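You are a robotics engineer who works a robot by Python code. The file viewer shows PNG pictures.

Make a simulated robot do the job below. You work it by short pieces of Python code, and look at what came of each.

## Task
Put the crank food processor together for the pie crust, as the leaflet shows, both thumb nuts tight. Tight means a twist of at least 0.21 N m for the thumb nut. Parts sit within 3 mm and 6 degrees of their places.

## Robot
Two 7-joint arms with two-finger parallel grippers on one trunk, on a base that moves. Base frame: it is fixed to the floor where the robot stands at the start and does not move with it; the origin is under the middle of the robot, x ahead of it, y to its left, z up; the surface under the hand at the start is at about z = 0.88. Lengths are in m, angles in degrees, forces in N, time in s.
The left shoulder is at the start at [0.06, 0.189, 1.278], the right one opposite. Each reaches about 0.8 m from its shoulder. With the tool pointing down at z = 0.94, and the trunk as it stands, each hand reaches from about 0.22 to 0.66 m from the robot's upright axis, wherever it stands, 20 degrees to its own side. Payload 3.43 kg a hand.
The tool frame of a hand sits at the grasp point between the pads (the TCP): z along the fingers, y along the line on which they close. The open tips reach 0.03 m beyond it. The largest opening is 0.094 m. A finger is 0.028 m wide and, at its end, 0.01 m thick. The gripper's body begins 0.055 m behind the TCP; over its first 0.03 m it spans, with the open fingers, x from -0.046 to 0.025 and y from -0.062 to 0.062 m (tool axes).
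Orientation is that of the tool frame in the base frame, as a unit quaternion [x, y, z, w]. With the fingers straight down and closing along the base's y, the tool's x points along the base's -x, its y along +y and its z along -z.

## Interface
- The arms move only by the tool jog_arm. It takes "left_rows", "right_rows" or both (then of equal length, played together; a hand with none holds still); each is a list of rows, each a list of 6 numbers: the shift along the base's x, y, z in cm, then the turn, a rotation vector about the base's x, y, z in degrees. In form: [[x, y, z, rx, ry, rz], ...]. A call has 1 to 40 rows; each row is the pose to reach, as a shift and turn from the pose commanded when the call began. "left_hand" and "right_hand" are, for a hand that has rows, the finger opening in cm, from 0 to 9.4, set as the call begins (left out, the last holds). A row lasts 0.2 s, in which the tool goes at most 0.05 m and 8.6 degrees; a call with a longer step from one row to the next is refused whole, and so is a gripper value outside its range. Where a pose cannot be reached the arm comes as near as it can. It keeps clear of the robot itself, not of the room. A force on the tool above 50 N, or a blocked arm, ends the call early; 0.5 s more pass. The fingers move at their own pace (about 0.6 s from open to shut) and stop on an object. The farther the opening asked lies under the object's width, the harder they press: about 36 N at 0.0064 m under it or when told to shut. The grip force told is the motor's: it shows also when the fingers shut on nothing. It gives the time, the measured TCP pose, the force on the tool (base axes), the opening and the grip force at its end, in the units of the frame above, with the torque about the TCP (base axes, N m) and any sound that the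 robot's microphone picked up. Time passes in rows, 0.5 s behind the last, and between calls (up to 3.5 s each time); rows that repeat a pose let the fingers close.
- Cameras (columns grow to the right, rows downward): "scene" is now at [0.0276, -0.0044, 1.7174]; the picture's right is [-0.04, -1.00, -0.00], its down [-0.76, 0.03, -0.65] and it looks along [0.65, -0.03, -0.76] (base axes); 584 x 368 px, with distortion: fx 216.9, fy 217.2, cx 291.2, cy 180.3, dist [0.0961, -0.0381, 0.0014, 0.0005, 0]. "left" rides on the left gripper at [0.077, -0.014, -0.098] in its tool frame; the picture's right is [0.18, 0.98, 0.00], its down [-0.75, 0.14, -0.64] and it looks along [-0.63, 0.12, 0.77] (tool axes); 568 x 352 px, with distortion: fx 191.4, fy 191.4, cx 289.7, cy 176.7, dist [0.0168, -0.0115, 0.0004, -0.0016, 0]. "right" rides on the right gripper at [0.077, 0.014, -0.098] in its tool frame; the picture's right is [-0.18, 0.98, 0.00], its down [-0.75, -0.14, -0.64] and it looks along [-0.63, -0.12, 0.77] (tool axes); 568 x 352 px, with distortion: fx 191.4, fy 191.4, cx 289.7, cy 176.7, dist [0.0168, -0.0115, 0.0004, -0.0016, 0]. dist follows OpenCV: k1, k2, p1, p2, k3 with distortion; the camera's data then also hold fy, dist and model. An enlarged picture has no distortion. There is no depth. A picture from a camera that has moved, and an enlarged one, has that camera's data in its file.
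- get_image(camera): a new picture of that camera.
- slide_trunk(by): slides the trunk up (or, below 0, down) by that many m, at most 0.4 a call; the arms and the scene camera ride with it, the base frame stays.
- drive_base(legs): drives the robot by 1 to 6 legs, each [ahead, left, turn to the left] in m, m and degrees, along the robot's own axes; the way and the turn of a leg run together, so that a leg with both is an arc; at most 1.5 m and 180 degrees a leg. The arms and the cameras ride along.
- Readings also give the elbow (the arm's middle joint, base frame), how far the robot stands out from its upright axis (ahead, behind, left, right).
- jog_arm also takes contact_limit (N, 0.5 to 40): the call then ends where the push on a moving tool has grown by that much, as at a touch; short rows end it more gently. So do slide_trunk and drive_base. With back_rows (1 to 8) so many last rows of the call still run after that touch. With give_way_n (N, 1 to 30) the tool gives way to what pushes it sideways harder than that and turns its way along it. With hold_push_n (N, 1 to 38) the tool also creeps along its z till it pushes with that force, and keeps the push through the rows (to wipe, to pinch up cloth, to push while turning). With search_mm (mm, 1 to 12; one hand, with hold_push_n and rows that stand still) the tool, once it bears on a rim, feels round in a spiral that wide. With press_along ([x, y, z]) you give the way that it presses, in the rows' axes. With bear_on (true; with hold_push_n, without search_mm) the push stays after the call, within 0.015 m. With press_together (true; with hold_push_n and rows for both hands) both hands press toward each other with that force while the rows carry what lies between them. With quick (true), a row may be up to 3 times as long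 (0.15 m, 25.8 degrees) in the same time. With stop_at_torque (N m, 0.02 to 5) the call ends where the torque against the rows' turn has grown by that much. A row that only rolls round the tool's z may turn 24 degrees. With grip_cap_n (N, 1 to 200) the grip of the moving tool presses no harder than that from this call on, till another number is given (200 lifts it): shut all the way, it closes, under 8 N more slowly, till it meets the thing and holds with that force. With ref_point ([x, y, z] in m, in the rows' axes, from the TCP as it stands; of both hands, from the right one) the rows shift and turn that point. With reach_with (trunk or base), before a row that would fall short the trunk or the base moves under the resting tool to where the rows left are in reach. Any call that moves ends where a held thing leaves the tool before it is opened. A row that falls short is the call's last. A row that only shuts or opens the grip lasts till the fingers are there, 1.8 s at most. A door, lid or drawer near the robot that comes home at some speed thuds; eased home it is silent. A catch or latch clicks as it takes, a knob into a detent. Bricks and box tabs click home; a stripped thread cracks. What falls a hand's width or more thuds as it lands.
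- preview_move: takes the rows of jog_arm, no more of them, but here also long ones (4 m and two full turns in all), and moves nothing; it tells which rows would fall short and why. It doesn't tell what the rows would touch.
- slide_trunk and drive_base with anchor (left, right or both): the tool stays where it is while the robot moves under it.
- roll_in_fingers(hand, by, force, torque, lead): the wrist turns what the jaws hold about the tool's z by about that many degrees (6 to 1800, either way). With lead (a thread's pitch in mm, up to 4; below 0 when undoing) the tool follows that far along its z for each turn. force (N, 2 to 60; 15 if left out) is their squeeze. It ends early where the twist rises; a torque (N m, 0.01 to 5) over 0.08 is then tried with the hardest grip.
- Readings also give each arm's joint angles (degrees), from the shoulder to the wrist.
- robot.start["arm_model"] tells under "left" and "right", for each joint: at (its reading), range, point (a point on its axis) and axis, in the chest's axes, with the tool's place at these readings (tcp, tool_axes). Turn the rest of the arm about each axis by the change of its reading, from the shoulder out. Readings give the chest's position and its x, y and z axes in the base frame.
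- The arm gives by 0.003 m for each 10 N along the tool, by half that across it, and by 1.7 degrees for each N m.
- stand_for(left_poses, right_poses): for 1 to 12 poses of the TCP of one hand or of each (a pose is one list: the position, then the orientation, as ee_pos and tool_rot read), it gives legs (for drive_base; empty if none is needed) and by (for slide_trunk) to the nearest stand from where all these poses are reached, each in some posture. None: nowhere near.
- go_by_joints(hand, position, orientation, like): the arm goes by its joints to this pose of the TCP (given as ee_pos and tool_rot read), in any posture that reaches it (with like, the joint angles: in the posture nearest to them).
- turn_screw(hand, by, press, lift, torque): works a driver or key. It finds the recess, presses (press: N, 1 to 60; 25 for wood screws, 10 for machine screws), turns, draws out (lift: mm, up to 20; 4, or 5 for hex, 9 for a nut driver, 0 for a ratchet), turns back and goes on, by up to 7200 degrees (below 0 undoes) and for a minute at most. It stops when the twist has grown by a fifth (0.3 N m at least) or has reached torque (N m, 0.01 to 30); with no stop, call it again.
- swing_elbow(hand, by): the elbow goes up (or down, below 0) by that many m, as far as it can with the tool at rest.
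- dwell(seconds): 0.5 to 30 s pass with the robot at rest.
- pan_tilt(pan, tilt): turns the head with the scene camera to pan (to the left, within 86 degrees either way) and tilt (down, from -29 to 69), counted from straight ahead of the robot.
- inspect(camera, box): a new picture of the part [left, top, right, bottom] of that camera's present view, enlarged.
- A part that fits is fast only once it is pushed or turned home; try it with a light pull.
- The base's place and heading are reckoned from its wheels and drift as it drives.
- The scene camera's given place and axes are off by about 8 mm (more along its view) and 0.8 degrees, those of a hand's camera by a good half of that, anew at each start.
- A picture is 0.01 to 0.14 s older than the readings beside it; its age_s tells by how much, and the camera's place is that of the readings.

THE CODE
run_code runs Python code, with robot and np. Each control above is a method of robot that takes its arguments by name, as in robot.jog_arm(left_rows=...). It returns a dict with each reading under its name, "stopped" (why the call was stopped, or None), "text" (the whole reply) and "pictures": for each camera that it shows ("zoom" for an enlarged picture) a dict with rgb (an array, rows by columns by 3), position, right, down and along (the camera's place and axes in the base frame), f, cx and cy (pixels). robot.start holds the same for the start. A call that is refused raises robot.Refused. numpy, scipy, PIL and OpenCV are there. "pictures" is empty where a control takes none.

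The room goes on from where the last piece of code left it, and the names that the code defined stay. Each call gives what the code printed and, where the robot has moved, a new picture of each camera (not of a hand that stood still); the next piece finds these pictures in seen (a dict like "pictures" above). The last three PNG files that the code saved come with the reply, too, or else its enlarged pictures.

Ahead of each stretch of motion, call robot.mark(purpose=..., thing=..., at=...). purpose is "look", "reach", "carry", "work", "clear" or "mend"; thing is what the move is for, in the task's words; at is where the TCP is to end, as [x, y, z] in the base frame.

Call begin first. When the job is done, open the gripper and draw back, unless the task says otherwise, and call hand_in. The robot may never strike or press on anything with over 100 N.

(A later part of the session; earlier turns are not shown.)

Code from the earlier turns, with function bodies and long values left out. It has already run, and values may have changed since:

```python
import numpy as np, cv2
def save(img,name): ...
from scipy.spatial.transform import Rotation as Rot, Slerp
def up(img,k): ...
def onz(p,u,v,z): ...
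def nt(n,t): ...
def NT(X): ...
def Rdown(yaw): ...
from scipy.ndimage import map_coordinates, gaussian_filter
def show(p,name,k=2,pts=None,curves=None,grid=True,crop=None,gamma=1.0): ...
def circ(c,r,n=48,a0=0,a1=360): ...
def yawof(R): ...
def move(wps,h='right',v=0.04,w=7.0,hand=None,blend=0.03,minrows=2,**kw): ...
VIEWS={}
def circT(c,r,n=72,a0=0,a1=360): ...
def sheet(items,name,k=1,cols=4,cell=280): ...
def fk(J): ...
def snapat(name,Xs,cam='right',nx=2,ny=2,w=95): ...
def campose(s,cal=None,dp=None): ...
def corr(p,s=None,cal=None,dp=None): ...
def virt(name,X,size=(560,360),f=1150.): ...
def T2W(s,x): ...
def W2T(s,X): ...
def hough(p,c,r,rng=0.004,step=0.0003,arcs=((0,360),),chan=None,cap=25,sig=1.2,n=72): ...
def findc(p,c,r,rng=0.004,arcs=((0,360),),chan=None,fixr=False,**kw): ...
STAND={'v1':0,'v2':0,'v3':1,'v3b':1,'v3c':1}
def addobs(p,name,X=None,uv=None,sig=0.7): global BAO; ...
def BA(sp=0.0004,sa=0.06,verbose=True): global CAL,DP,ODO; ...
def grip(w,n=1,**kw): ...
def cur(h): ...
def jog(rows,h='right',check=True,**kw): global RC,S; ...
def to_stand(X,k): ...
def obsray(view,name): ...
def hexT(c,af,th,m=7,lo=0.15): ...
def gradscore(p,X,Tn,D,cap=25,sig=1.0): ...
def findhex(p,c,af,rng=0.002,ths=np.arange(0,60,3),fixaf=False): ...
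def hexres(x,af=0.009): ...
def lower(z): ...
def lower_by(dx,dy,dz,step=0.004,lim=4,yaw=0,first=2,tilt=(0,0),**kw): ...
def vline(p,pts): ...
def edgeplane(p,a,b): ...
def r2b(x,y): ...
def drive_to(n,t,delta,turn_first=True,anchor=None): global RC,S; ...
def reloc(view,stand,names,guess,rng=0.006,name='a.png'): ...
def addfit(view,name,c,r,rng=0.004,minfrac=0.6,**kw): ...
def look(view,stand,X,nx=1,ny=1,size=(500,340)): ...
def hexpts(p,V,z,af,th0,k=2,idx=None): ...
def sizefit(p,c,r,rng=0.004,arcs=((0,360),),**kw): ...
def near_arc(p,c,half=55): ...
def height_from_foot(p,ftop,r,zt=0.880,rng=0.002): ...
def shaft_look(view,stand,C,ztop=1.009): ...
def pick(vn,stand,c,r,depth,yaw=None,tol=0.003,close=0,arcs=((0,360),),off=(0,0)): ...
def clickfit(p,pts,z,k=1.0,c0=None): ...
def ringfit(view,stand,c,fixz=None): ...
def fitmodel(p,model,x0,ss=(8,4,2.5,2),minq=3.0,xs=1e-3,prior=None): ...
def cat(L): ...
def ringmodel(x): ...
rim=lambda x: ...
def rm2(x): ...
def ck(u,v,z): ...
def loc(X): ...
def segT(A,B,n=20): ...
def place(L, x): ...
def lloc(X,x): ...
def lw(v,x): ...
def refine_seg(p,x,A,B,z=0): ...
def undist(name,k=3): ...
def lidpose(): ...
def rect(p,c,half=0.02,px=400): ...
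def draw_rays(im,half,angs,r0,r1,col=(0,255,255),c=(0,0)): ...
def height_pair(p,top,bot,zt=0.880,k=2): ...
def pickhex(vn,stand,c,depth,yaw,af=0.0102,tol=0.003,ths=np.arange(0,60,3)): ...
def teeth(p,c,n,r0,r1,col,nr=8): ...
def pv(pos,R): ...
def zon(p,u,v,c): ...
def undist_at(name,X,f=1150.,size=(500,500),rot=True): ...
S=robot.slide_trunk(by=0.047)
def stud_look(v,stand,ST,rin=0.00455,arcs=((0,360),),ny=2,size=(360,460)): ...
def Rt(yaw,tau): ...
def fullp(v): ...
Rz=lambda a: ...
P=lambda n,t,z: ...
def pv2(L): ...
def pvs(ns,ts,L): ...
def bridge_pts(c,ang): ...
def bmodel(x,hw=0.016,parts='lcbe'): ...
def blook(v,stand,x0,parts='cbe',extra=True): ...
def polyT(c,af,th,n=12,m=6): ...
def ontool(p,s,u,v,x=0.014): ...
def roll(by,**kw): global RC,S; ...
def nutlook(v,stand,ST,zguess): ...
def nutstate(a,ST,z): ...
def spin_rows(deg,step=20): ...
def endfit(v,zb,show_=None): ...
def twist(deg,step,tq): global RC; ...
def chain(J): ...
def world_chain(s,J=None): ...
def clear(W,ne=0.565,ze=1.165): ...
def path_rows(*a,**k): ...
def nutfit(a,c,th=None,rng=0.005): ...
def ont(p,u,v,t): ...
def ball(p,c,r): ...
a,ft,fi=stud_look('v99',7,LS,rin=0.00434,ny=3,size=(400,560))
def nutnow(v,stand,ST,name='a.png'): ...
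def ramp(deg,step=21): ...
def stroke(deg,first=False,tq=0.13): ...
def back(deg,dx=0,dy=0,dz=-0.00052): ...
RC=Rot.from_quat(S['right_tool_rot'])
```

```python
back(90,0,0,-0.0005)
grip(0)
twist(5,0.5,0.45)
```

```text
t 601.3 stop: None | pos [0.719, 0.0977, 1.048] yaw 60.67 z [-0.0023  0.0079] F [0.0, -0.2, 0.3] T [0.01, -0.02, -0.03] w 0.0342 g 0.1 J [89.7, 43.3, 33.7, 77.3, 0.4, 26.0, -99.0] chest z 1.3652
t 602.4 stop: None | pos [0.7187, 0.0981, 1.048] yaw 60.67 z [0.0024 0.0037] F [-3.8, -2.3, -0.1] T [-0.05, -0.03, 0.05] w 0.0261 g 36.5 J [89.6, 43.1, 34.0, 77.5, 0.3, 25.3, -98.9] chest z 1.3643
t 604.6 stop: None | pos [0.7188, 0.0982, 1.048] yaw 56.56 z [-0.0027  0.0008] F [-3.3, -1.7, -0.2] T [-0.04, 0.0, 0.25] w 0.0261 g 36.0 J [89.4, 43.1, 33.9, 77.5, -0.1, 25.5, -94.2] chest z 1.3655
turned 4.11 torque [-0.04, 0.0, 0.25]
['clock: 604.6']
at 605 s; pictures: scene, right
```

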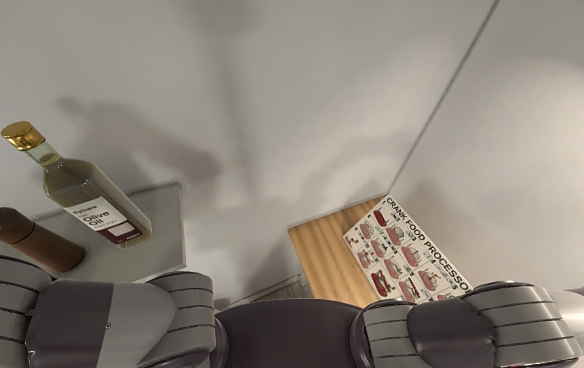

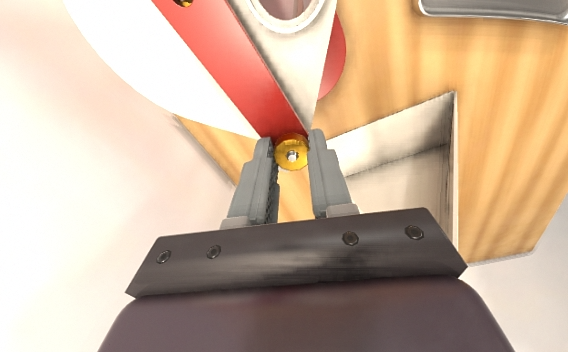

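```python
def twist2(deg,tq):
    global RC
    A=list(np.linspace(0,deg-3,int((deg-3)/2)+1)[1:])+list(deg-3+np.arange(1,7)*0.5)
    y0=yawof(Rot.from_quat(S['right_tool_rot']))
    jog([[0,0,0,0,0,-float(a)] for a in A],check=False,stop_at_torque=tq);RC=Rot.from_quat(S['right_tool_rot'])
    print('turned',round(y0-yawof(RC),2),'torque',S['right_wrist_torque'])
    print([l for l in S['text'].split('\n') if not l.startswith(('left','right','chest','head','trunk','robot','stands'))])
twist2(25,0.22)
f,t,dz=nutnow('v104',7,ft['c'])
```

```text
t 608.4 stop: None | pos [0.7186, 0.0984, 1.0474] yaw 31.47 z [0.0003 0.0063] F [-3.1, -0.2, 0.9] T [-0.03, 0.03, 0.23] w 0.0261 g 35.8 J [89.6, 43.2, 33.8, 77.3, 0.5, 25.7, -69.9] chest z 1.3653
turned 25.1 torque [-0.03, 0.03, 0.23]
['clock: 608.4']
nut [0.7189 0.0988 1.0259] 0.00434 0.59 poly [0.7193 0.0988 1.0259] 0.02615 17.7 0.51 tool [-0.0008 -0.0001  0.0215]
tip [0.7194 0.0989 1.0275] 0.00299 0.9 over nut top 0.00171
at 608 s; pictures: scene, right, a.png
```

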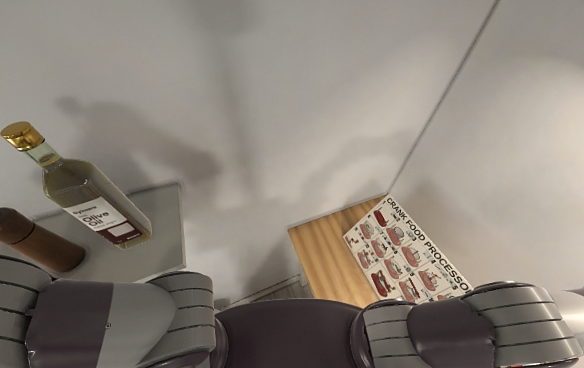

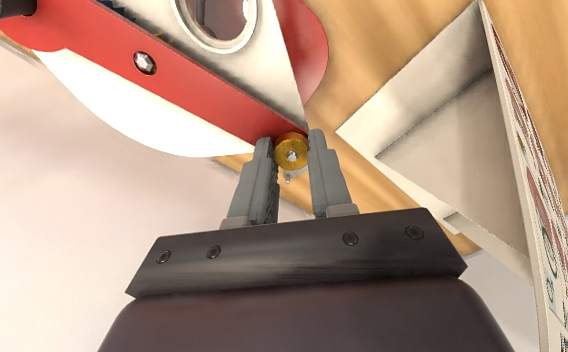

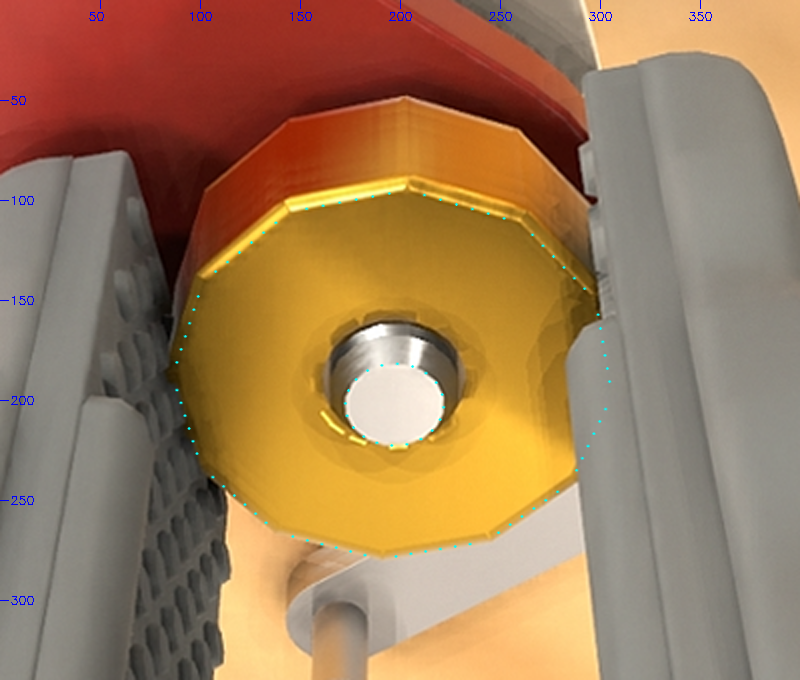

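```python
snapat('v104',[[0.697,-0.004,1.012],P(0.643,0.4165,0.883)],nx=1,ny=1)
for v in ('v99','v101','v102','v103','v104'):
    u=undist(v,3);s=VIEWS[v]['S']
    st=np.array([0.7187,0.0987,0])
    def edge_model(x):
        L=[segT(np.array([-0.085,sg*0.016,0]),np.array([0.03,sg*0.016,0]),40) for sg in (-1,1)]+[circT([0,0,0],0.0065,30)]
        return place(L,[x[0],x[1],1.0115,x[2]])
    x,fr=fitmodel(u,edge_model,[0.6962,-0.004,np.radians(-102.4)],ss=(10,6,4,2.5))
    print(v,round(yawof(Rot.from_quat(s['right_tool_rot'])),1),x[:2],round(np.degrees(x[2]),2),round(fr,2))
ims=[]
for v in ('v100','v101','v102','v103','v104'):
    a=virt(v,[0.7187,0.0987,1.026],size=(400,340));t=findc(a,[0.7187,0.0987,1.0275],0.003,rng=0.002)
    z={'v100':1.0303,'v101':1.0298}.get(v,1.0253)
    im=rect(a,[t['c'][0],t['c'][1],z],0.016,380).astype(np.float32);g=im.mean(2);g=(g-gaussian_filter(g,10))*5+128
    im=np.repeat(np.clip(g,0,255).astype(np.uint8)[...,None],3,2).copy();cv2.putText(im,v,(3,14),0,0.5,(255,0,0),1);ims.append(im)
save(np.hstack(ims[2:]),'a.png')
```

```text
v99 123.0 [ 0.6978 -0.0042] -102.31 0.52
v101 -27.0 [ 0.6971 -0.0052] -102.65 0.66
v102 15.6 [ 0.6972 -0.0032] -101.97 0.55
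v103 -29.2 [ 0.6958 -0.0049] -102.63 0.74
v104 31.5 [ 0.6973 -0.0044] -101.98 0.59
at 608 s; pictures: a.png
```

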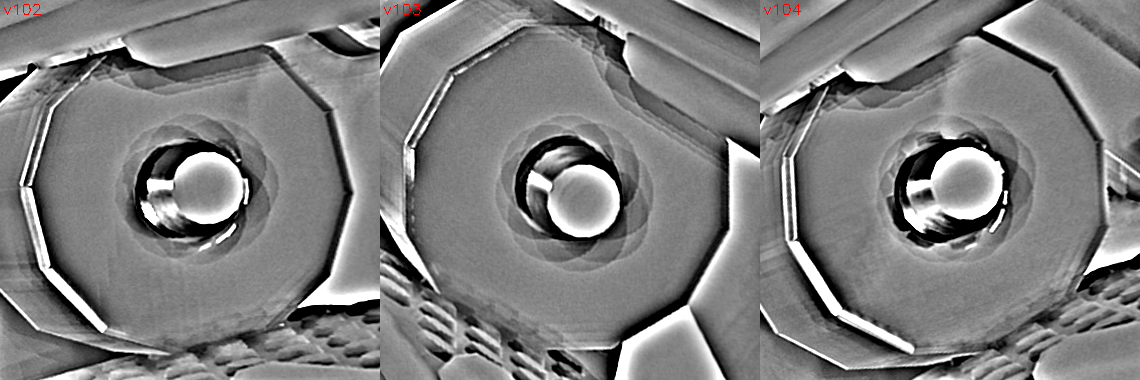

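```python
for i in range(4):
    S=robot.dwell(seconds=0.5);print(S['clock'],S['right_wrist_torque'],S['right_mean force'],round(yawof(Rot.from_quat(S['right_tool_rot'])),2))
```

```text
608.9 [-0.03, -0.06, 0.18] [-2.8, 0.54, 0.12] 31.43
609.4 [-0.02, 0.02, 0.15] [-2.59, 1.08, 0.05] 31.21
609.9 [-0.07, -0.01, 0.11] [-2.88, 0.47, 0.1] 31.21
610.4 [-0.05, 0.02, 0.16] [-2.15, 0.83, -0.11] 31.21
at 610 s; pictures: scene
```

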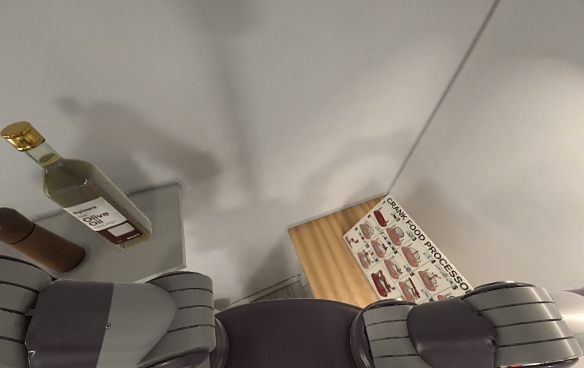

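```python
twist(6,0.4,0.18)
```

```text
t 611.4 stop: stopped in row 3 (right hand): the torque grew by the amount asked; the commanded pose is now the measured one | pos [0.7186, 0.0983, 1.0474] yaw 30.49 z [0.0004 0.0063] F [-0.4, -1.5, 0.8] T [-0.06, -0.02, -0.02] w 0.0261 g 35.3 J [89.6, 43.2, 33.8, 77.4, 0.5, 25.8, -69.0] chest z 1.3654
   >> stopped in row 3 (right hand): the torque grew by the amount asked; the commanded pose is now the measured one
turned 0.72 torque [-0.06, -0.02, -0.02]
['clock: 611.4', 'stopped in row 3 (right hand): the torque grew by the amount asked; the commanded pose is now the measured one']
at 611 s; pictures: scene
```

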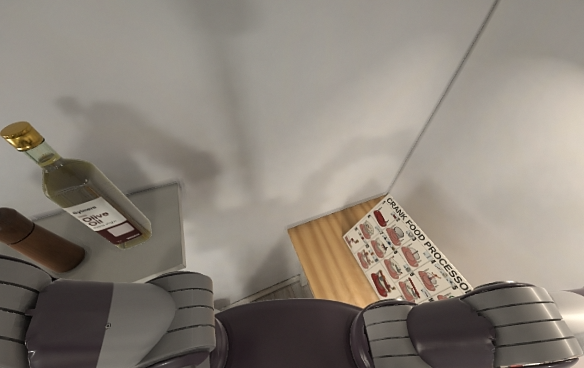

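```python
twist(14,0.4,0.30)
```

```text
t 616.7 stop: stopped in row 13 (right hand): the torque grew by the amount asked; the commanded pose is now the measured one | pos [0.7186, 0.0983, 1.0474] yaw 26.13 z [-0.0023  0.0097] F [-2.0, 0.1, -0.5] T [-0.09, -0.02, -0.02] w 0.0261 g 36.0 J [89.6, 43.3, 33.7, 77.3, 0.6, 26.0, -64.6] chest z 1.3654
   >> stopped in row 13 (right hand): the torque grew by the amount asked; the commanded pose is now the measured one
turned 4.36 torque [-0.09, -0.02, -0.02]
['clock: 616.7', 'stopped in row 13 (right hand): the torque grew by the amount asked; the commanded pose is now the measured one']
at 617 s; pictures: scene, right
```

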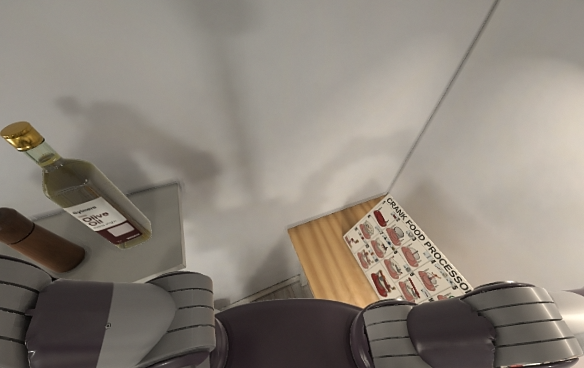

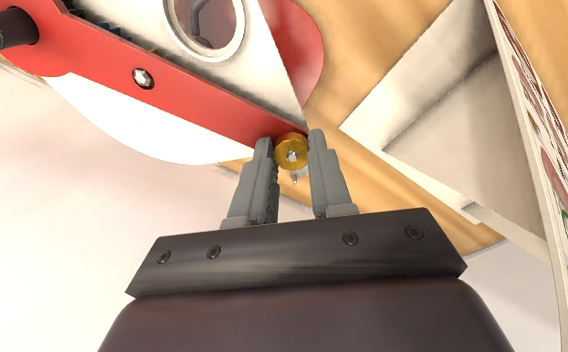

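```python
twist(20,1.0,0.35)
```

```text
t 620.7 stop: stopped in row 14 (right hand): the torque grew by the amount asked; the commanded pose is now the measured one | pos [0.7188, 0.0983, 1.0474] yaw 14.14 z [-0.0052  0.0094] F [-1.0, 0.0, 0.1] T [-0.04, 0.02, -0.19] w 0.0264 g 35.7 J [89.6, 43.4, 33.6, 77.2, 0.6, 26.2, -52.7] chest z 1.3641
   >> stopped in row 14 (right hand): the torque grew by the amount asked; the commanded pose is now the measured one
turned 11.99 torque [-0.04, 0.02, -0.19]
['clock: 620.7', 'stopped in row 14 (right hand): the torque grew by the amount asked; the commanded pose is now the measured one']
at 621 s; pictures: scene, right
```

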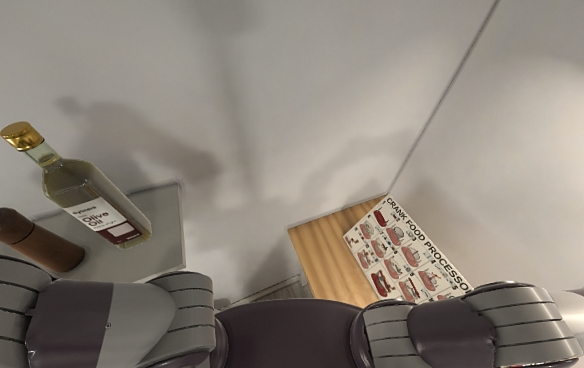

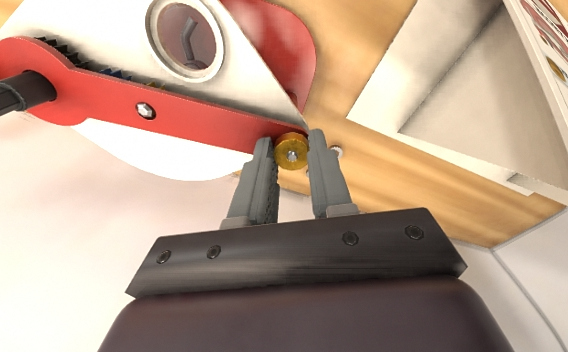

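```python
L=[]
for v in VIEWS:
    V=VIEWS[v]
    if V['full'].get('fy') and 'right_ee_pos' in V['S']:
        X=np.array([0.825,0.15,0.89])
        try:
            q=virt(v,X,size=(100,100))
            if q['rgb'].max(axis=2).min()>0 and (X-q['position'])@q['along']>0.03: print(v,STAND.get(v),q['position'].round(3));L.append(v)
        except Exception as e: pass
show(virt('v68',[0.825,0.148,0.89],size=(460,520)),'a.png',k=2,gamma=1.3)
show(virt('v18',to_stand([0.828,0.152,0.89],3),size=(520,640)),'b.png',k=1.6,gamma=1.3)
```

```text
v1 0 [ 0.485 -0.189  1.341]
v2 0 [0.451 0.06  1.229]
v7 2 [0.553 0.047 1.086]
v9 2 [0.612 0.017 1.171]
v18 3 [0.821 0.298 1.081]
v36 4 [0.602 0.057 1.121]
v37 4 [0.601 0.057 1.109]
v38 4 [0.602 0.054 1.105]
v39 4 [0.579 0.04  1.169]
v45 4 [0.568 0.001 1.178]
v68 5 [0.812 0.373 1.19 ]
v72 5 [0.641 0.021 1.164]
v73 5 [0.646 0.02  1.144]
v74 5 [0.642 0.022 1.106]
v75 6 [0.606 0.042 1.209]
v79 6 [ 0.668 -0.081  1.186]
v80 6 [ 0.669 -0.082  1.129]
v102 7 [0.641 0.091 1.144]
v104 7 [0.646 0.069 1.144]
at 621 s; pictures: a.png, b.png
```

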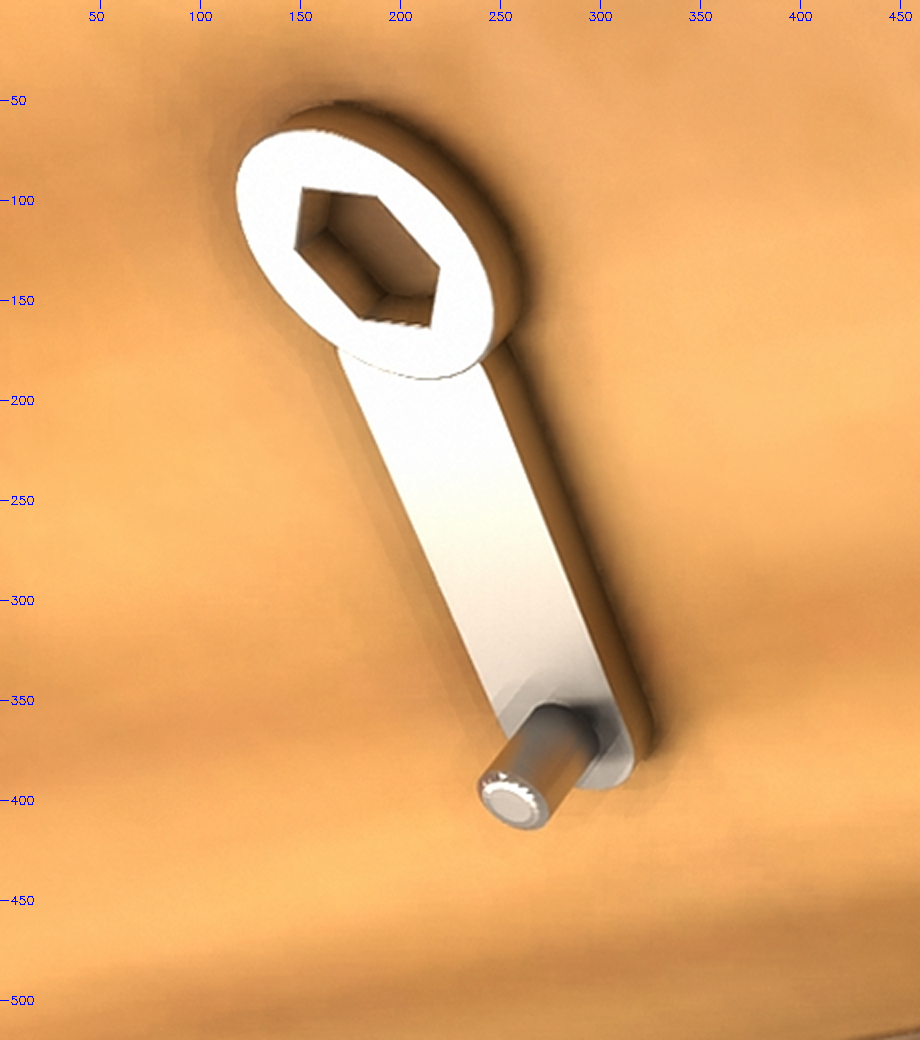

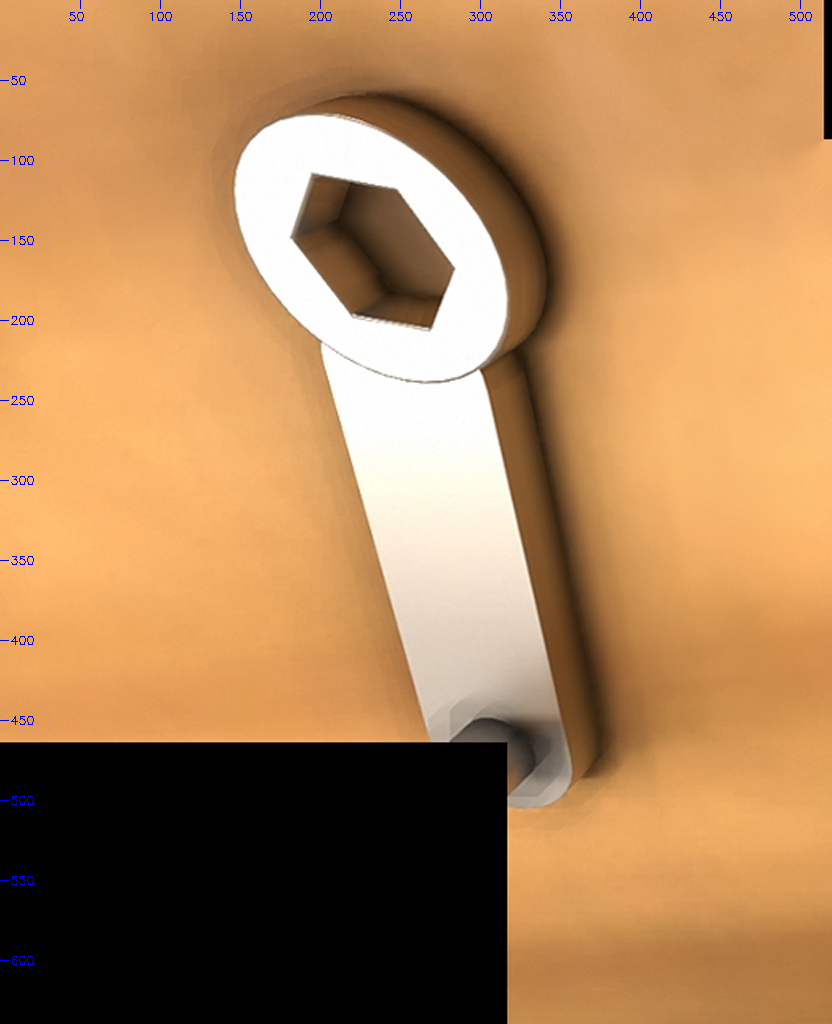

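```python
p=virt('v68',[0.825,0.148,0.89],size=(460,520))
foot=onz(p,163,114,0.880);print('hub thickness',zon(p,147.5,124,foot)[2], zon(p,180,159,onz(p,194,147,0.880))[2])
hx=findhex(p,onz(p,184,128.5,0.886),0.0128,rng=0.001);print(hx['c'],hx['af'],hx['th'],hx['frac'])
c=hx['c']
E=[onz(p,*uv,0.8858)-c for uv in ((172,185),(247,352),(243,187),(309,350))]
d=((E[1]-E[0])+(E[3]-E[2]));ang=np.degrees(np.arctan2(d[1],d[0]));e=d/np.linalg.norm(d);nr=np.array([-e[1],e[0],0]);print(ang,[(round(x@e,4),round(x@nr,4)) for x in E])
pf=findc(p,onz(p,276,370,0.8858),0.004,rng=0.001,arcs=((20,200),));print('pin foot',(pf['c']-c)@e,(pf['c']-c)@nr,pf['r']);print('pin top',zon(p,254.5,402.5,pf['c']))
print('arm thickness',zon(p,290,303,onz(p,303,293,0.880))[2])
for v in ('v101','v103','v99'):
    u=undist(v,4);f=findc(u,c+[-0.002,0.008,0],0.0124,rng=0.005);print(v,f['c'],f['r'],f['frac'],NT(f['c']))
a=virt('v104',[0.697,-0.004,1.010],size=(300,300));fx=findhex(a,[0.6973,-0.0044,1.009],0.009,rng=0.002);print('main shaft',fx['c'],fx['af'],fx['th'],fx['frac']);show(a,'a.png',k=3,curves=[fx['curve']])
```

```text
hub thickness 0.8871008840660899 0.8873665804630957
[0.8032 0.1634 0.886 ] 0.013156893443302299 53.53049204387613 1.0
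-35.571169858237944 [(np.float64(0.0124), np.float64(-0.0081)), (np.float64(0.0521), np.float64(-0.0081)), (np.float64(0.0114), np.float64(0.0078)), (np.float64(0.0502), np.float64(0.0078))]
pin foot 0.056370199553288945 -0.0023620775296213786 0.0037471110784550576
pin top [0.8481 0.1288 0.902 ]
arm thickness 0.8868158186089308
v101 [0.802  0.1739 0.886 ] 0.012399079470306038 0.7333333333333333 [0.6986 0.4302 0.886 ]
v103 [0.8016 0.1739 0.886 ] 0.012416771778218826 0.7888888888888889 [0.6982 0.4301 0.886 ]
v99 [0.8031 0.1738 0.886 ] 0.012838234958401487 0.7777777777777778 [0.6996 0.4306 0.886 ]
main shaft [ 0.6979 -0.0062  1.009 ] 0.009312926313004613 35.27725865592824 1.0
at 621 s; pictures: a.png
```

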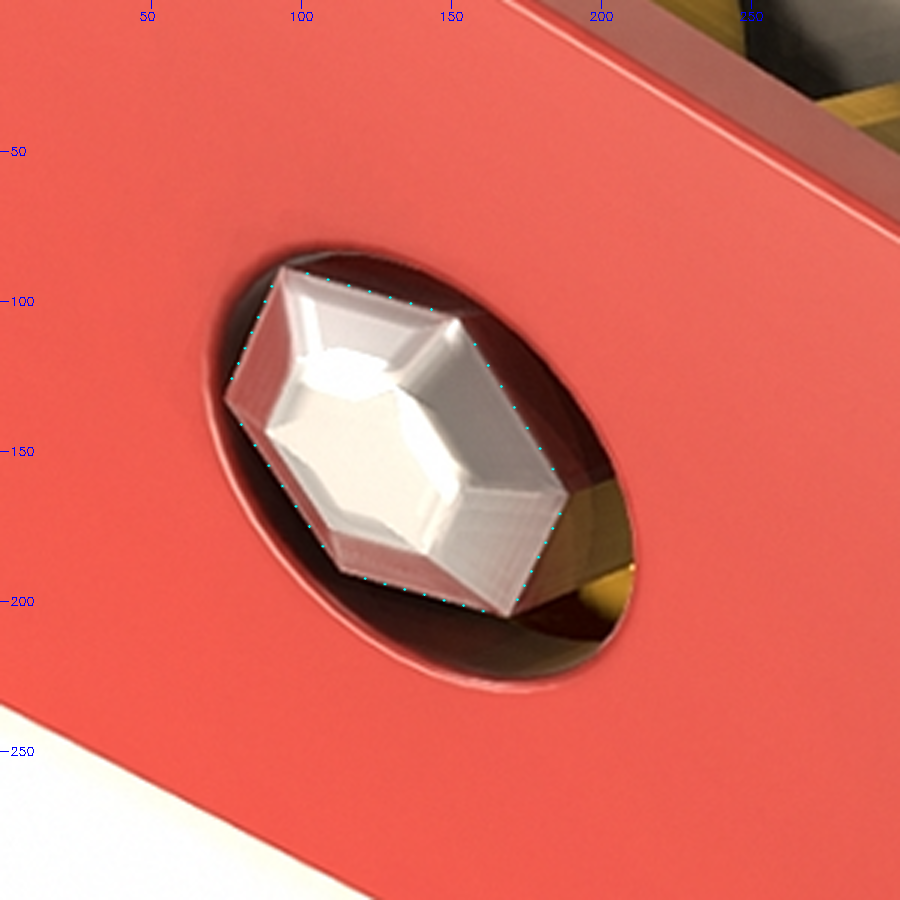

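```python
p0=np.array(S['right_ee_pos']);RC=Rot.from_quat(S['right_tool_rot'])
robot.mark(purpose='clear',thing='thumb nut',at=[p0[0],p0[1],1.08])
jog([[0]*6]+path_rows('right',[(p0+[0,0,0.032],None)],v=0.03),right_hand=3.4)
CRK=np.array([0.802,0.174,0.887]);ang=-36.;e=np.array([np.cos(np.radians(ang)),np.sin(np.radians(ang)),0]);G=CRK+e*0.027
robot.mark(purpose='reach',thing='crank',at=[G[0],G[1],0.912])
move([(P(0.722,0.365,1.085),Rdown(-18)),(P(0.728,0.415,1.03),Rdown(-33)),([G[0],G[1],0.95],Rdown(ang))],v=0.028,blend=0.015,hand=3.0)
print(clear(world_chain(S),0.605,1.146))
def crmodel(x,edges_=True):
    L=[hexT([0,0,0],0.0131,30),circT([0,0,0],0.0125,50,45,315)]
    if edges_:
        for s in (-1,1): L.append(segT(np.array([0.012,s*0.008,0]),np.array([0.047,s*0.008,0]),20))
    return place(L,x)
def crlook(v,stand,x0,edges_=True):
    e=np.array([np.cos(x0[3]),np.sin(x0[3]),0]);a=look(v,stand,x0[:3]+e*0.018,ny=3,size=(400,620))
    h=findc(a,x0[:3],0.0125,rng=0.004,arcs=((np.degrees(x0[3])+45,np.degrees(x0[3])+315),),fixr=True)
    x,fr=fitmodel(a,lambda x:crmodel(x,edges_),np.r_[h['c'],x0[3]],ss=(8,4,2.5,2));print('crank',x[:3],round(np.degrees(x[3]),2),round(fr,2),'tool',W2T(S,x[:3]),round(np.degrees(x[3])-yawof(Rot.from_quat(S['right_tool_rot'])),2))
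    show(a,'a.png',k=1.7,curves=[crmodel(x,edges_)[0]]);return a,x
a,xc=crlook('v105',7,np.r_[CRK,np.radians(ang)])
```

```text
t 622.0 stop: None | pos [0.7181, 0.0974, 1.0792] yaw 14.25 z [-0.0055  0.0114] F [-0.1, 0.0, -0.2] T [-0.03, -0.02, 0.0] w 0.0342 g 0.0 J [89.8, 38.6, 32.8, 80.0, 0.7, 29.1, -52.9] chest z 1.364
t 625.6 stop: None | pos [0.8237, 0.1603, 0.9517] yaw -35.75 z [-0.0031 -0.0032] F [0.6, 0.3, 1.0] T [-0.02, 0.0, 0.0] w 0.0301 g 0.1 J [75.8, 70.8, 24.3, 53.0, -0.4, 31.9, 12.0] chest z 1.3643
(array([0.168, 0.107, 0.119]), array([0.552, 0.437, 1.368]), array([0.724, 0.423, 1.157]))
crank [0.8019 0.174  0.887 ] -35.9 0.72 tool [ 0.0257 -0.0013  0.0647] -0.15
at 626 s; pictures: scene, right, a.png
```

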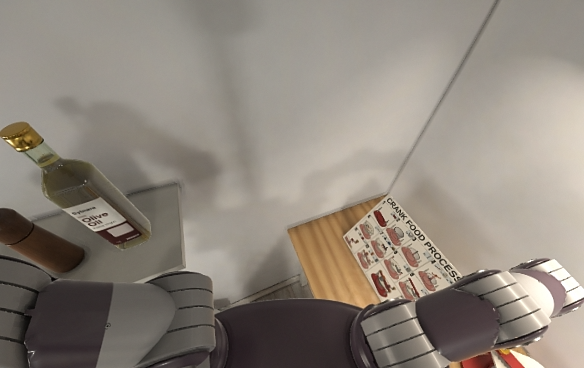

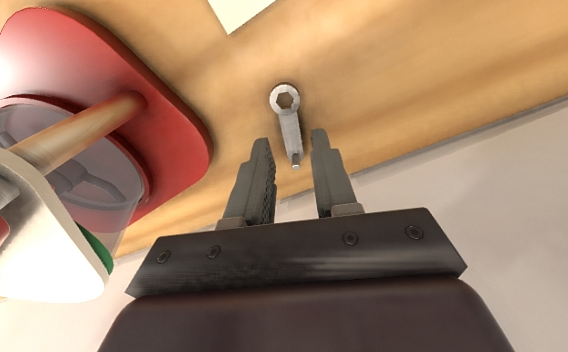

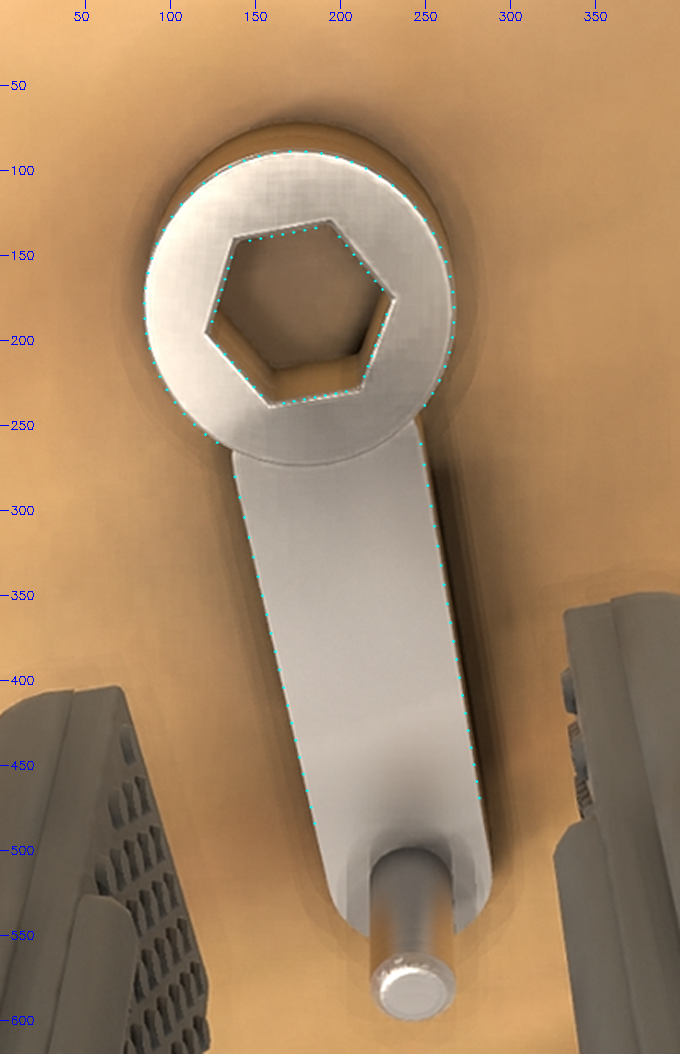

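```python
e=np.array([np.cos(xc[3]),np.sin(xc[3]),0]);G=xc[:3]+e*0.0275
move([([G[0],G[1],0.93],Rdown(np.degrees(xc[3]))),([G[0],G[1],0.9118],None)],v=0.014,blend=0.008)
a,xc=crlook('v106',7,xc);q=W2T(S,xc[:3])
if abs(q[1])<0.003 and 0.0228<q[2]<0.0265 and q[0]>0.0255 and abs(S['right_ft_force'][2])<3:
    grip(0);a,xc=crlook('v107',7,xc,edges_=False)
else: print('NOT GRIPPED')
```

```text
t 626.9 stop: None | pos [0.8242, 0.1571, 0.9101] yaw -35.75 z [-0.0031 -0.0032] F [-0.2, -0.6, 0.8] T [0.02, -0.01, 0.03] w 0.0301 g 0.2 J [76.1, 80.0, 21.5, 46.2, -0.4, 32.4, 11.7] chest z 1.3643
crank [0.8032 0.1744 0.8864] -35.92 0.7 tool [0.0271 0.0019 0.0237] -0.17
t 627.5 stop: None | pos [0.824, 0.1569, 0.9101] yaw -35.75 z [0.0012 0.0038] F [1.3, 0.4, -0.6] T [-0.03, 0.01, -0.01] w 0.0148 g 36.1 J [76.4, 79.8, 21.6, 46.3, 0.6, 32.2, 10.7] chest z 1.3642
crank [0.8024 0.1725 0.8856] -36.14 0.82 tool [ 0.0266 -0.      0.0246] -0.39
at 628 s; pictures: scene, right, a.png
```

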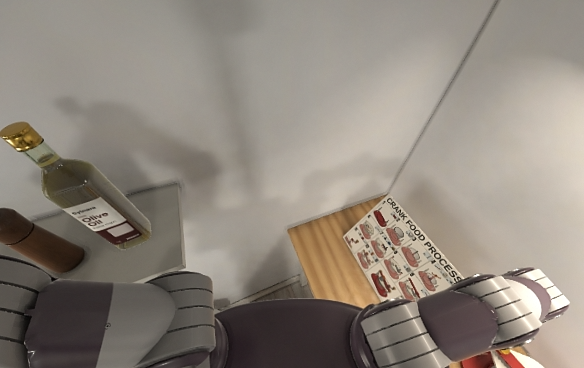

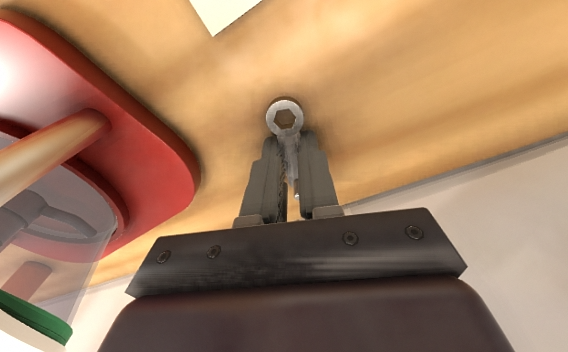

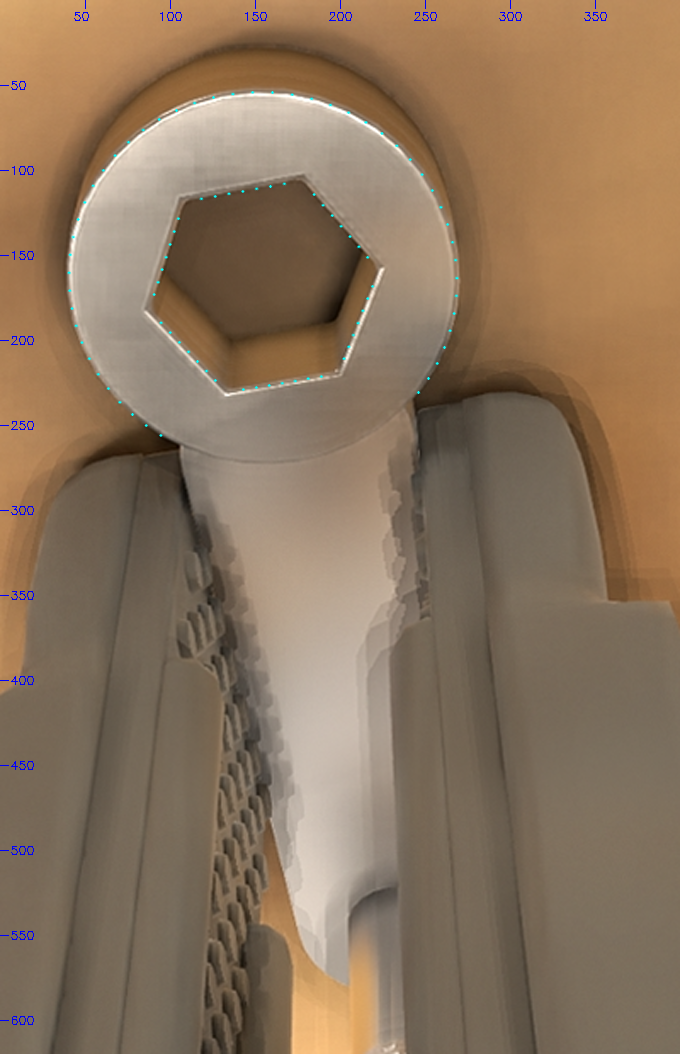

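```python
HP=np.array([0.0269,0,0.024])
robot.mark(purpose='carry',thing='crank',at=[0.703,-0.084,1.063])
move([(P(0.728,0.42,1.03),None),(P(0.722,0.36,1.10),Rdown(-38)),(P(0.69,0.19,1.105),Rdown(-50))],v=0.03,blend=0.018)
drive_to(0.027,-0.035,71.2,anchor='right')
```

```text
t 631.7 stop: None | pos [0.7138, -0.0496, 1.105] yaw -49.90 z [0.0008 0.0018] F [0.0, 0.0, 0.3] T [0.01, -0.01, 0.01] w 0.0148 g 35.7 J [102.8, 55.6, 18.7, 57.1, 0.1, 48.4, -1.3] chest z 1.3649
[[-0.4856642709104516, -0.14376645854655884, 0]]
t 642.2 stop: None | pos [0.7263, -0.0308, 1.1043] yaw -49.54 z [ 0.001  -0.0027] F [1.0, -0.8, 0.4] T [-0.01, 0.01, 0.0] w 0.0148 g 36.0 J [44.4, 55.4, 19.0, 57.3, 0.0, 48.2, 57.3] chest z 1.3641
[0.0252, -0.0356, 51.9] [ 0.0356 -0.0252 51.9   ] [0.485, 0.248, 0.43, 0.606] shoulder [ 0.2311 -0.0245  1.364 ]
at 642 s; pictures: scene, right, left
```

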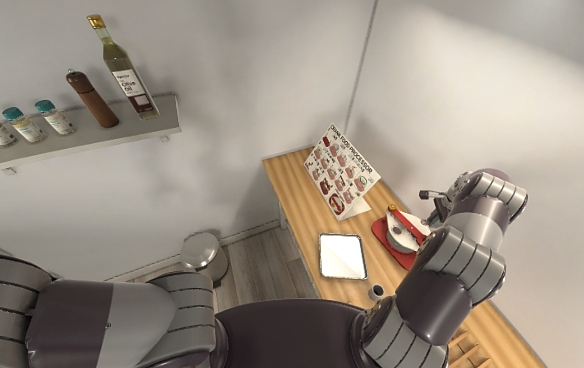

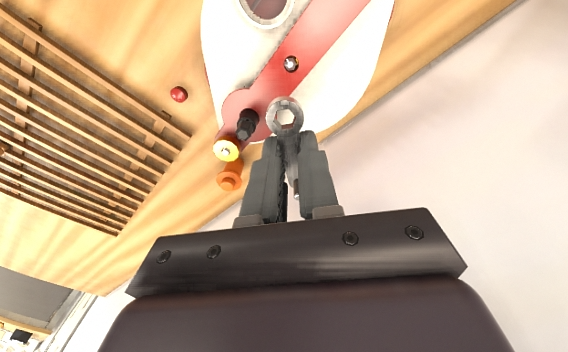

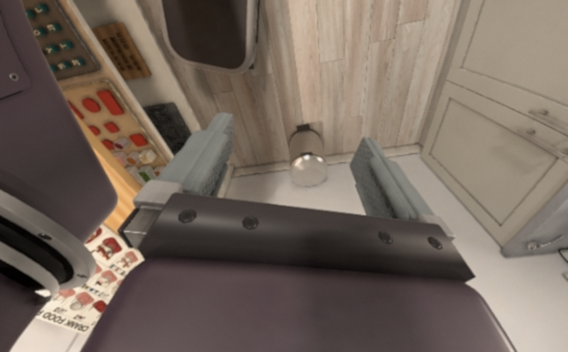

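```python
u0=corr(robot.get_image(camera='right')['pictures']['right'])
gH=onz(u0,243,134,1.047);gR=onz(u0,226,152,1.0275);gY=onz(u0,290.5,65,1.010);gCap=onz(u0,178,95,0.89);gP=onz(u0,228,184,0.951)
snapat('v108',[gH,gR,gY,gCap,gP],nx=1,ny=1);STAND['v108']=8
p=virt('v108',gH-[0,0,0.008],size=(340,340));fx=findhex(p,gH,0.012,rng=0.003);print('hex',fx['c'],fx['af'],fx['th'],fx['frac'])
p2=virt('v108',gR,size=(340,340));fr_=findc(p2,gR,0.003,rng=0.002);print('R',fr_['c'],fr_['r'],fr_['frac'])
p3=virt('v108',gY,size=(340,340));fy=findhex(p3,gY,0.009,rng=0.002);print('shaft',fy['c'],fy['af'],fy['th'],fy['frac'])
d=fr_['c']-fy['c'];print('axis',np.degrees(np.arctan2(d[1],d[0])))
sheet([(p,[fx['curve']],'hex',fx['c']),(p2,[circ(fr_['c'],fr_['r'],20)],'R',fr_['c']),(p3,[fy['curve']],'shaft',fy['c'])],'a.png',cols=3,cell=300)
save(np.hstack([up(virt('v108',gCap,size=(200,200))['rgb'],2),up(virt('v108',gP-[0,0,0.02],size=(200,200))['rgb'],2)]),'b.png');print(gCap,gP)
```

```text
hex [ 0.6896 -0.0533  1.047 ] 0.012250212118665293 11.436310496689725 0.8095238095238095
R [ 0.6814 -0.095   1.0275] 0.003027953845104438 1.0
shaft [0.7018 0.0085 1.01  ] 0.009174462587131001 35.478507911237536 0.9761904761904762
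axis -101.17480757664664
[ 0.5812 -0.1327  0.89  ] [ 0.7033 -0.2138  0.951 ]
at 642 s; pictures: a.png, b.png
```

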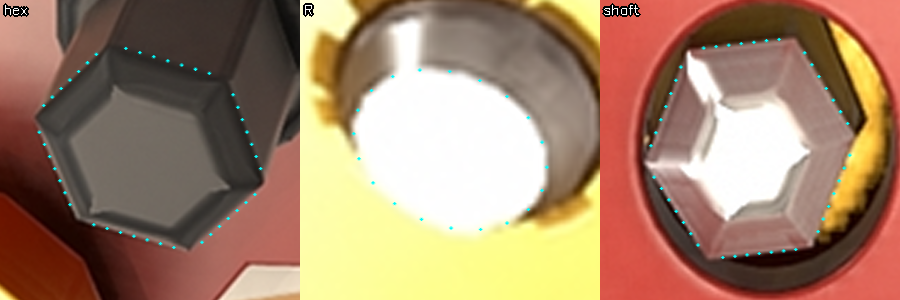

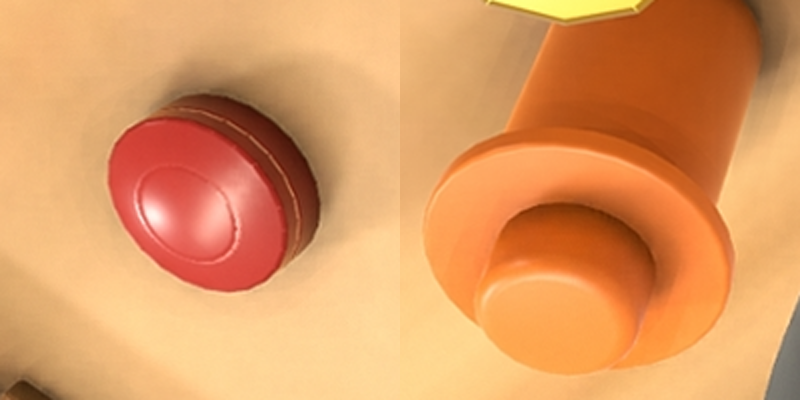

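```python
snapat('v108',[fx['c']-[0,0,0.035]],nx=2,ny=2)
p=virt('v108',fx['c']-[0,0,0.03],size=(560,520));bo=findc(p,[fx['c'][0],fx['c'][1],1.012],0.0285,rng=0.003,arcs=((115,225),));print('boss',bo['c'],bo['r'],bo['frac'])
HX=fx['c'].copy();yw=fx['th']-90+0.2
tg=HX-Rdown(yw).apply([HP[0],HP[1],0])
move([([tg[0],tg[1],1.10],Rdown(yw)),([tg[0],tg[1],1.086],None)],v=0.025,w=6,blend=0.008)
x0=np.r_[T2W(S,HP),np.radians(yawof(Rot.from_quat(S['right_tool_rot'])))]
a,xc=crlook('v109',8,x0,edges_=False)
snapat('v109',[HX-[0,0,0.025]],nx=2,ny=1)
b=virt('v109',HX-[0,0,0.012],size=(560,520))
show(b,'a.png',k=2,gamma=0.6,curves=[hexT(HX,0.012,fx['th'])[0],circ([HX[0],HX[1],1.012],0.009,30),circ(bo['c'],bo['r'],60)])
show(p,'b.png',k=1.5,gamma=0.6,curves=[circ([HX[0],HX[1],1.012],0.009,30),circ(bo['c'],bo['r'],60)])
```

```text
boss [ 0.6896 -0.0534  1.012 ] 0.028068707735997487 0.9629629629629629
t 644.9 stop: None | pos [0.6946, -0.0818, 1.0866] yaw -78.55 z [0.001  0.0044] F [0.6, 0.5, -1.4] T [0.03, -0.01, -0.02] w 0.0148 g 36.1 J [50.0, 49.4, 24.9, 65.8, 0.4, 39.8, 80.3] chest z 1.3641
crank [ 0.6893 -0.0566  1.0608] -68.67 0.51 tool [ 0.0257 -0.0002  0.0259] 9.89
at 645 s; pictures: scene, right, a.png, b.png
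```

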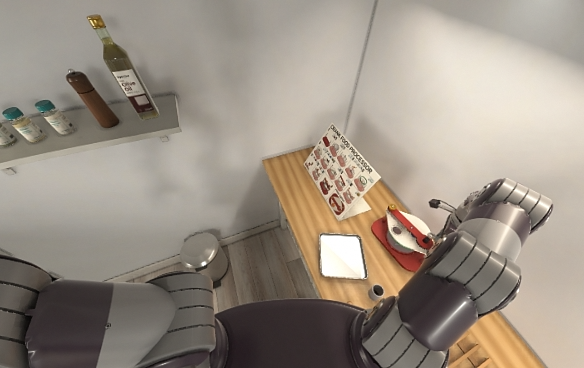

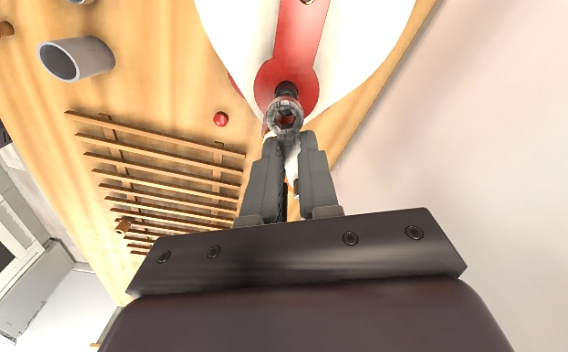

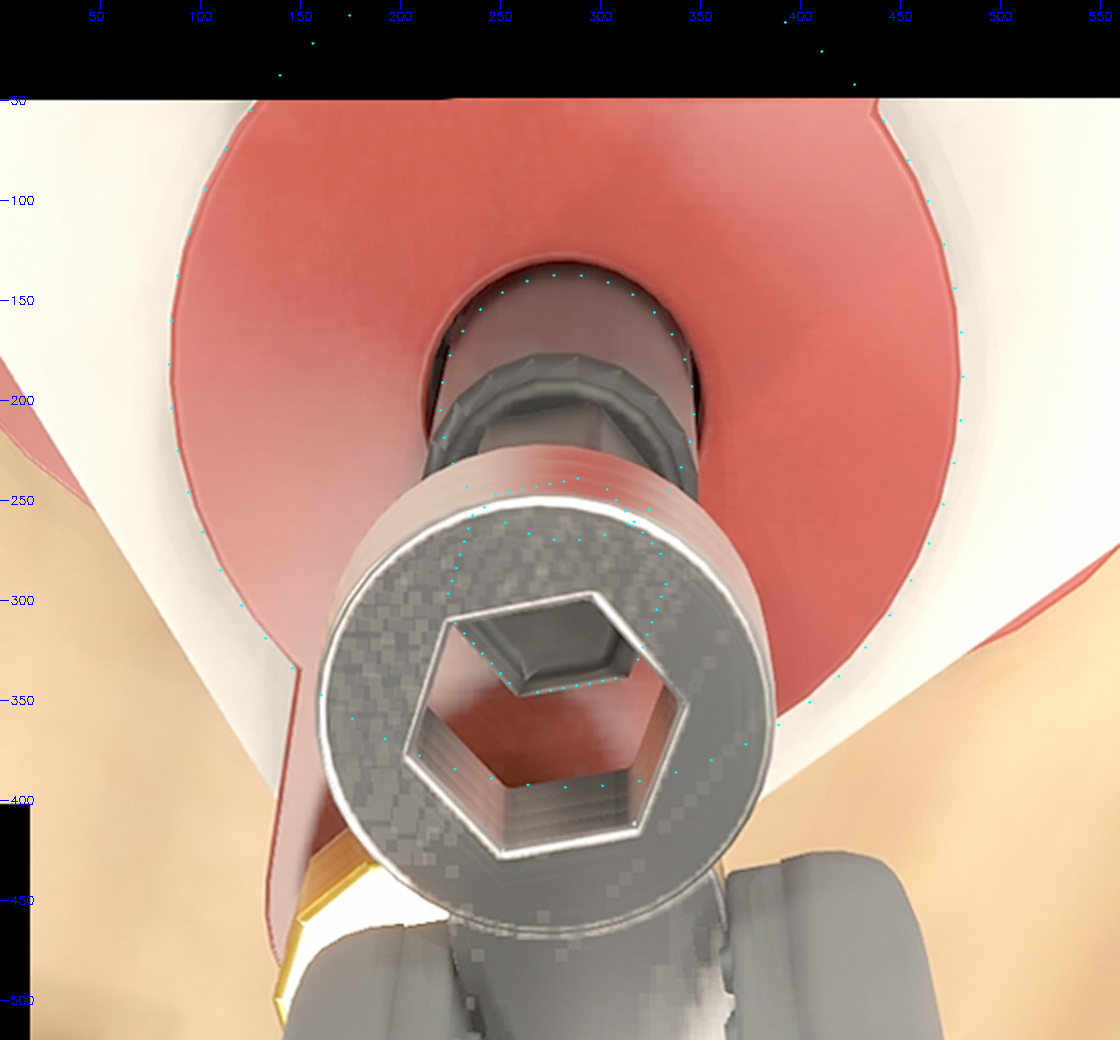

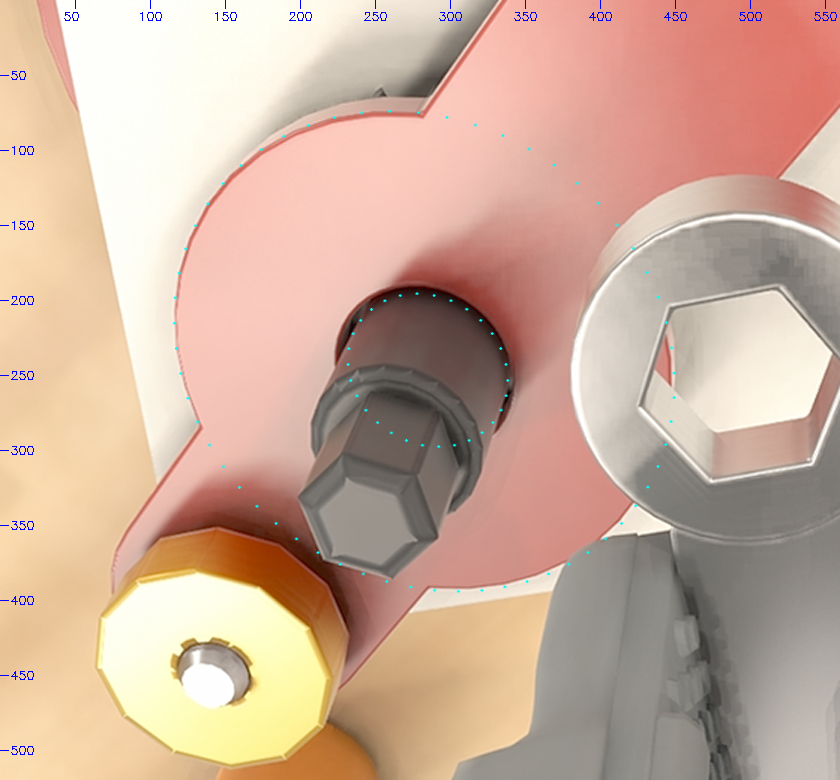

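```python
g=T2W(S,HP);b=virt('v109',g,size=(360,360))
hh=findhex(b,g,0.0134,rng=0.002,ths=np.arange(5,19,2));print('hole',hh['c'],hh['af'],hh['th'],hh['frac'],W2T(S,hh['c']))
ho=findc(b,hh['c'],0.0124,rng=0.001);print('rim',ho['c'],ho['r'],ho['frac'],W2T(S,ho['c']))
b2=virt('v109',HX-[0,0,0.03],size=(560,520));bo2=findc(b2,bo['c'],bo['r'],rng=0.002,arcs=((120,215),(-55,40)),fixr=True);print('boss',bo2['c']-bo['c'],bo2['frac'])
print('delta',HX+bo2['c']-bo['c']-hh['c'])
show(b,'a.png',k=2.5,gamma=0.7,curves=[hh['curve'],circ(ho['c'],ho['r'])])
```

```text
hole [ 0.6893 -0.0553  1.0627] 0.013415128287213897 11.636824222631404 0.9761904761904762 [ 0.0269 -0.      0.024 ]
rim [ 0.6893 -0.0558  1.0627] 0.012331263560875027 0.7888888888888889 [ 0.0265 -0.0001  0.024 ]
boss [-0.0002  0.0003  0.    ] 0.5
delta [ 0.0001  0.0023 -0.0157]
at 645 s; pictures: a.png
```

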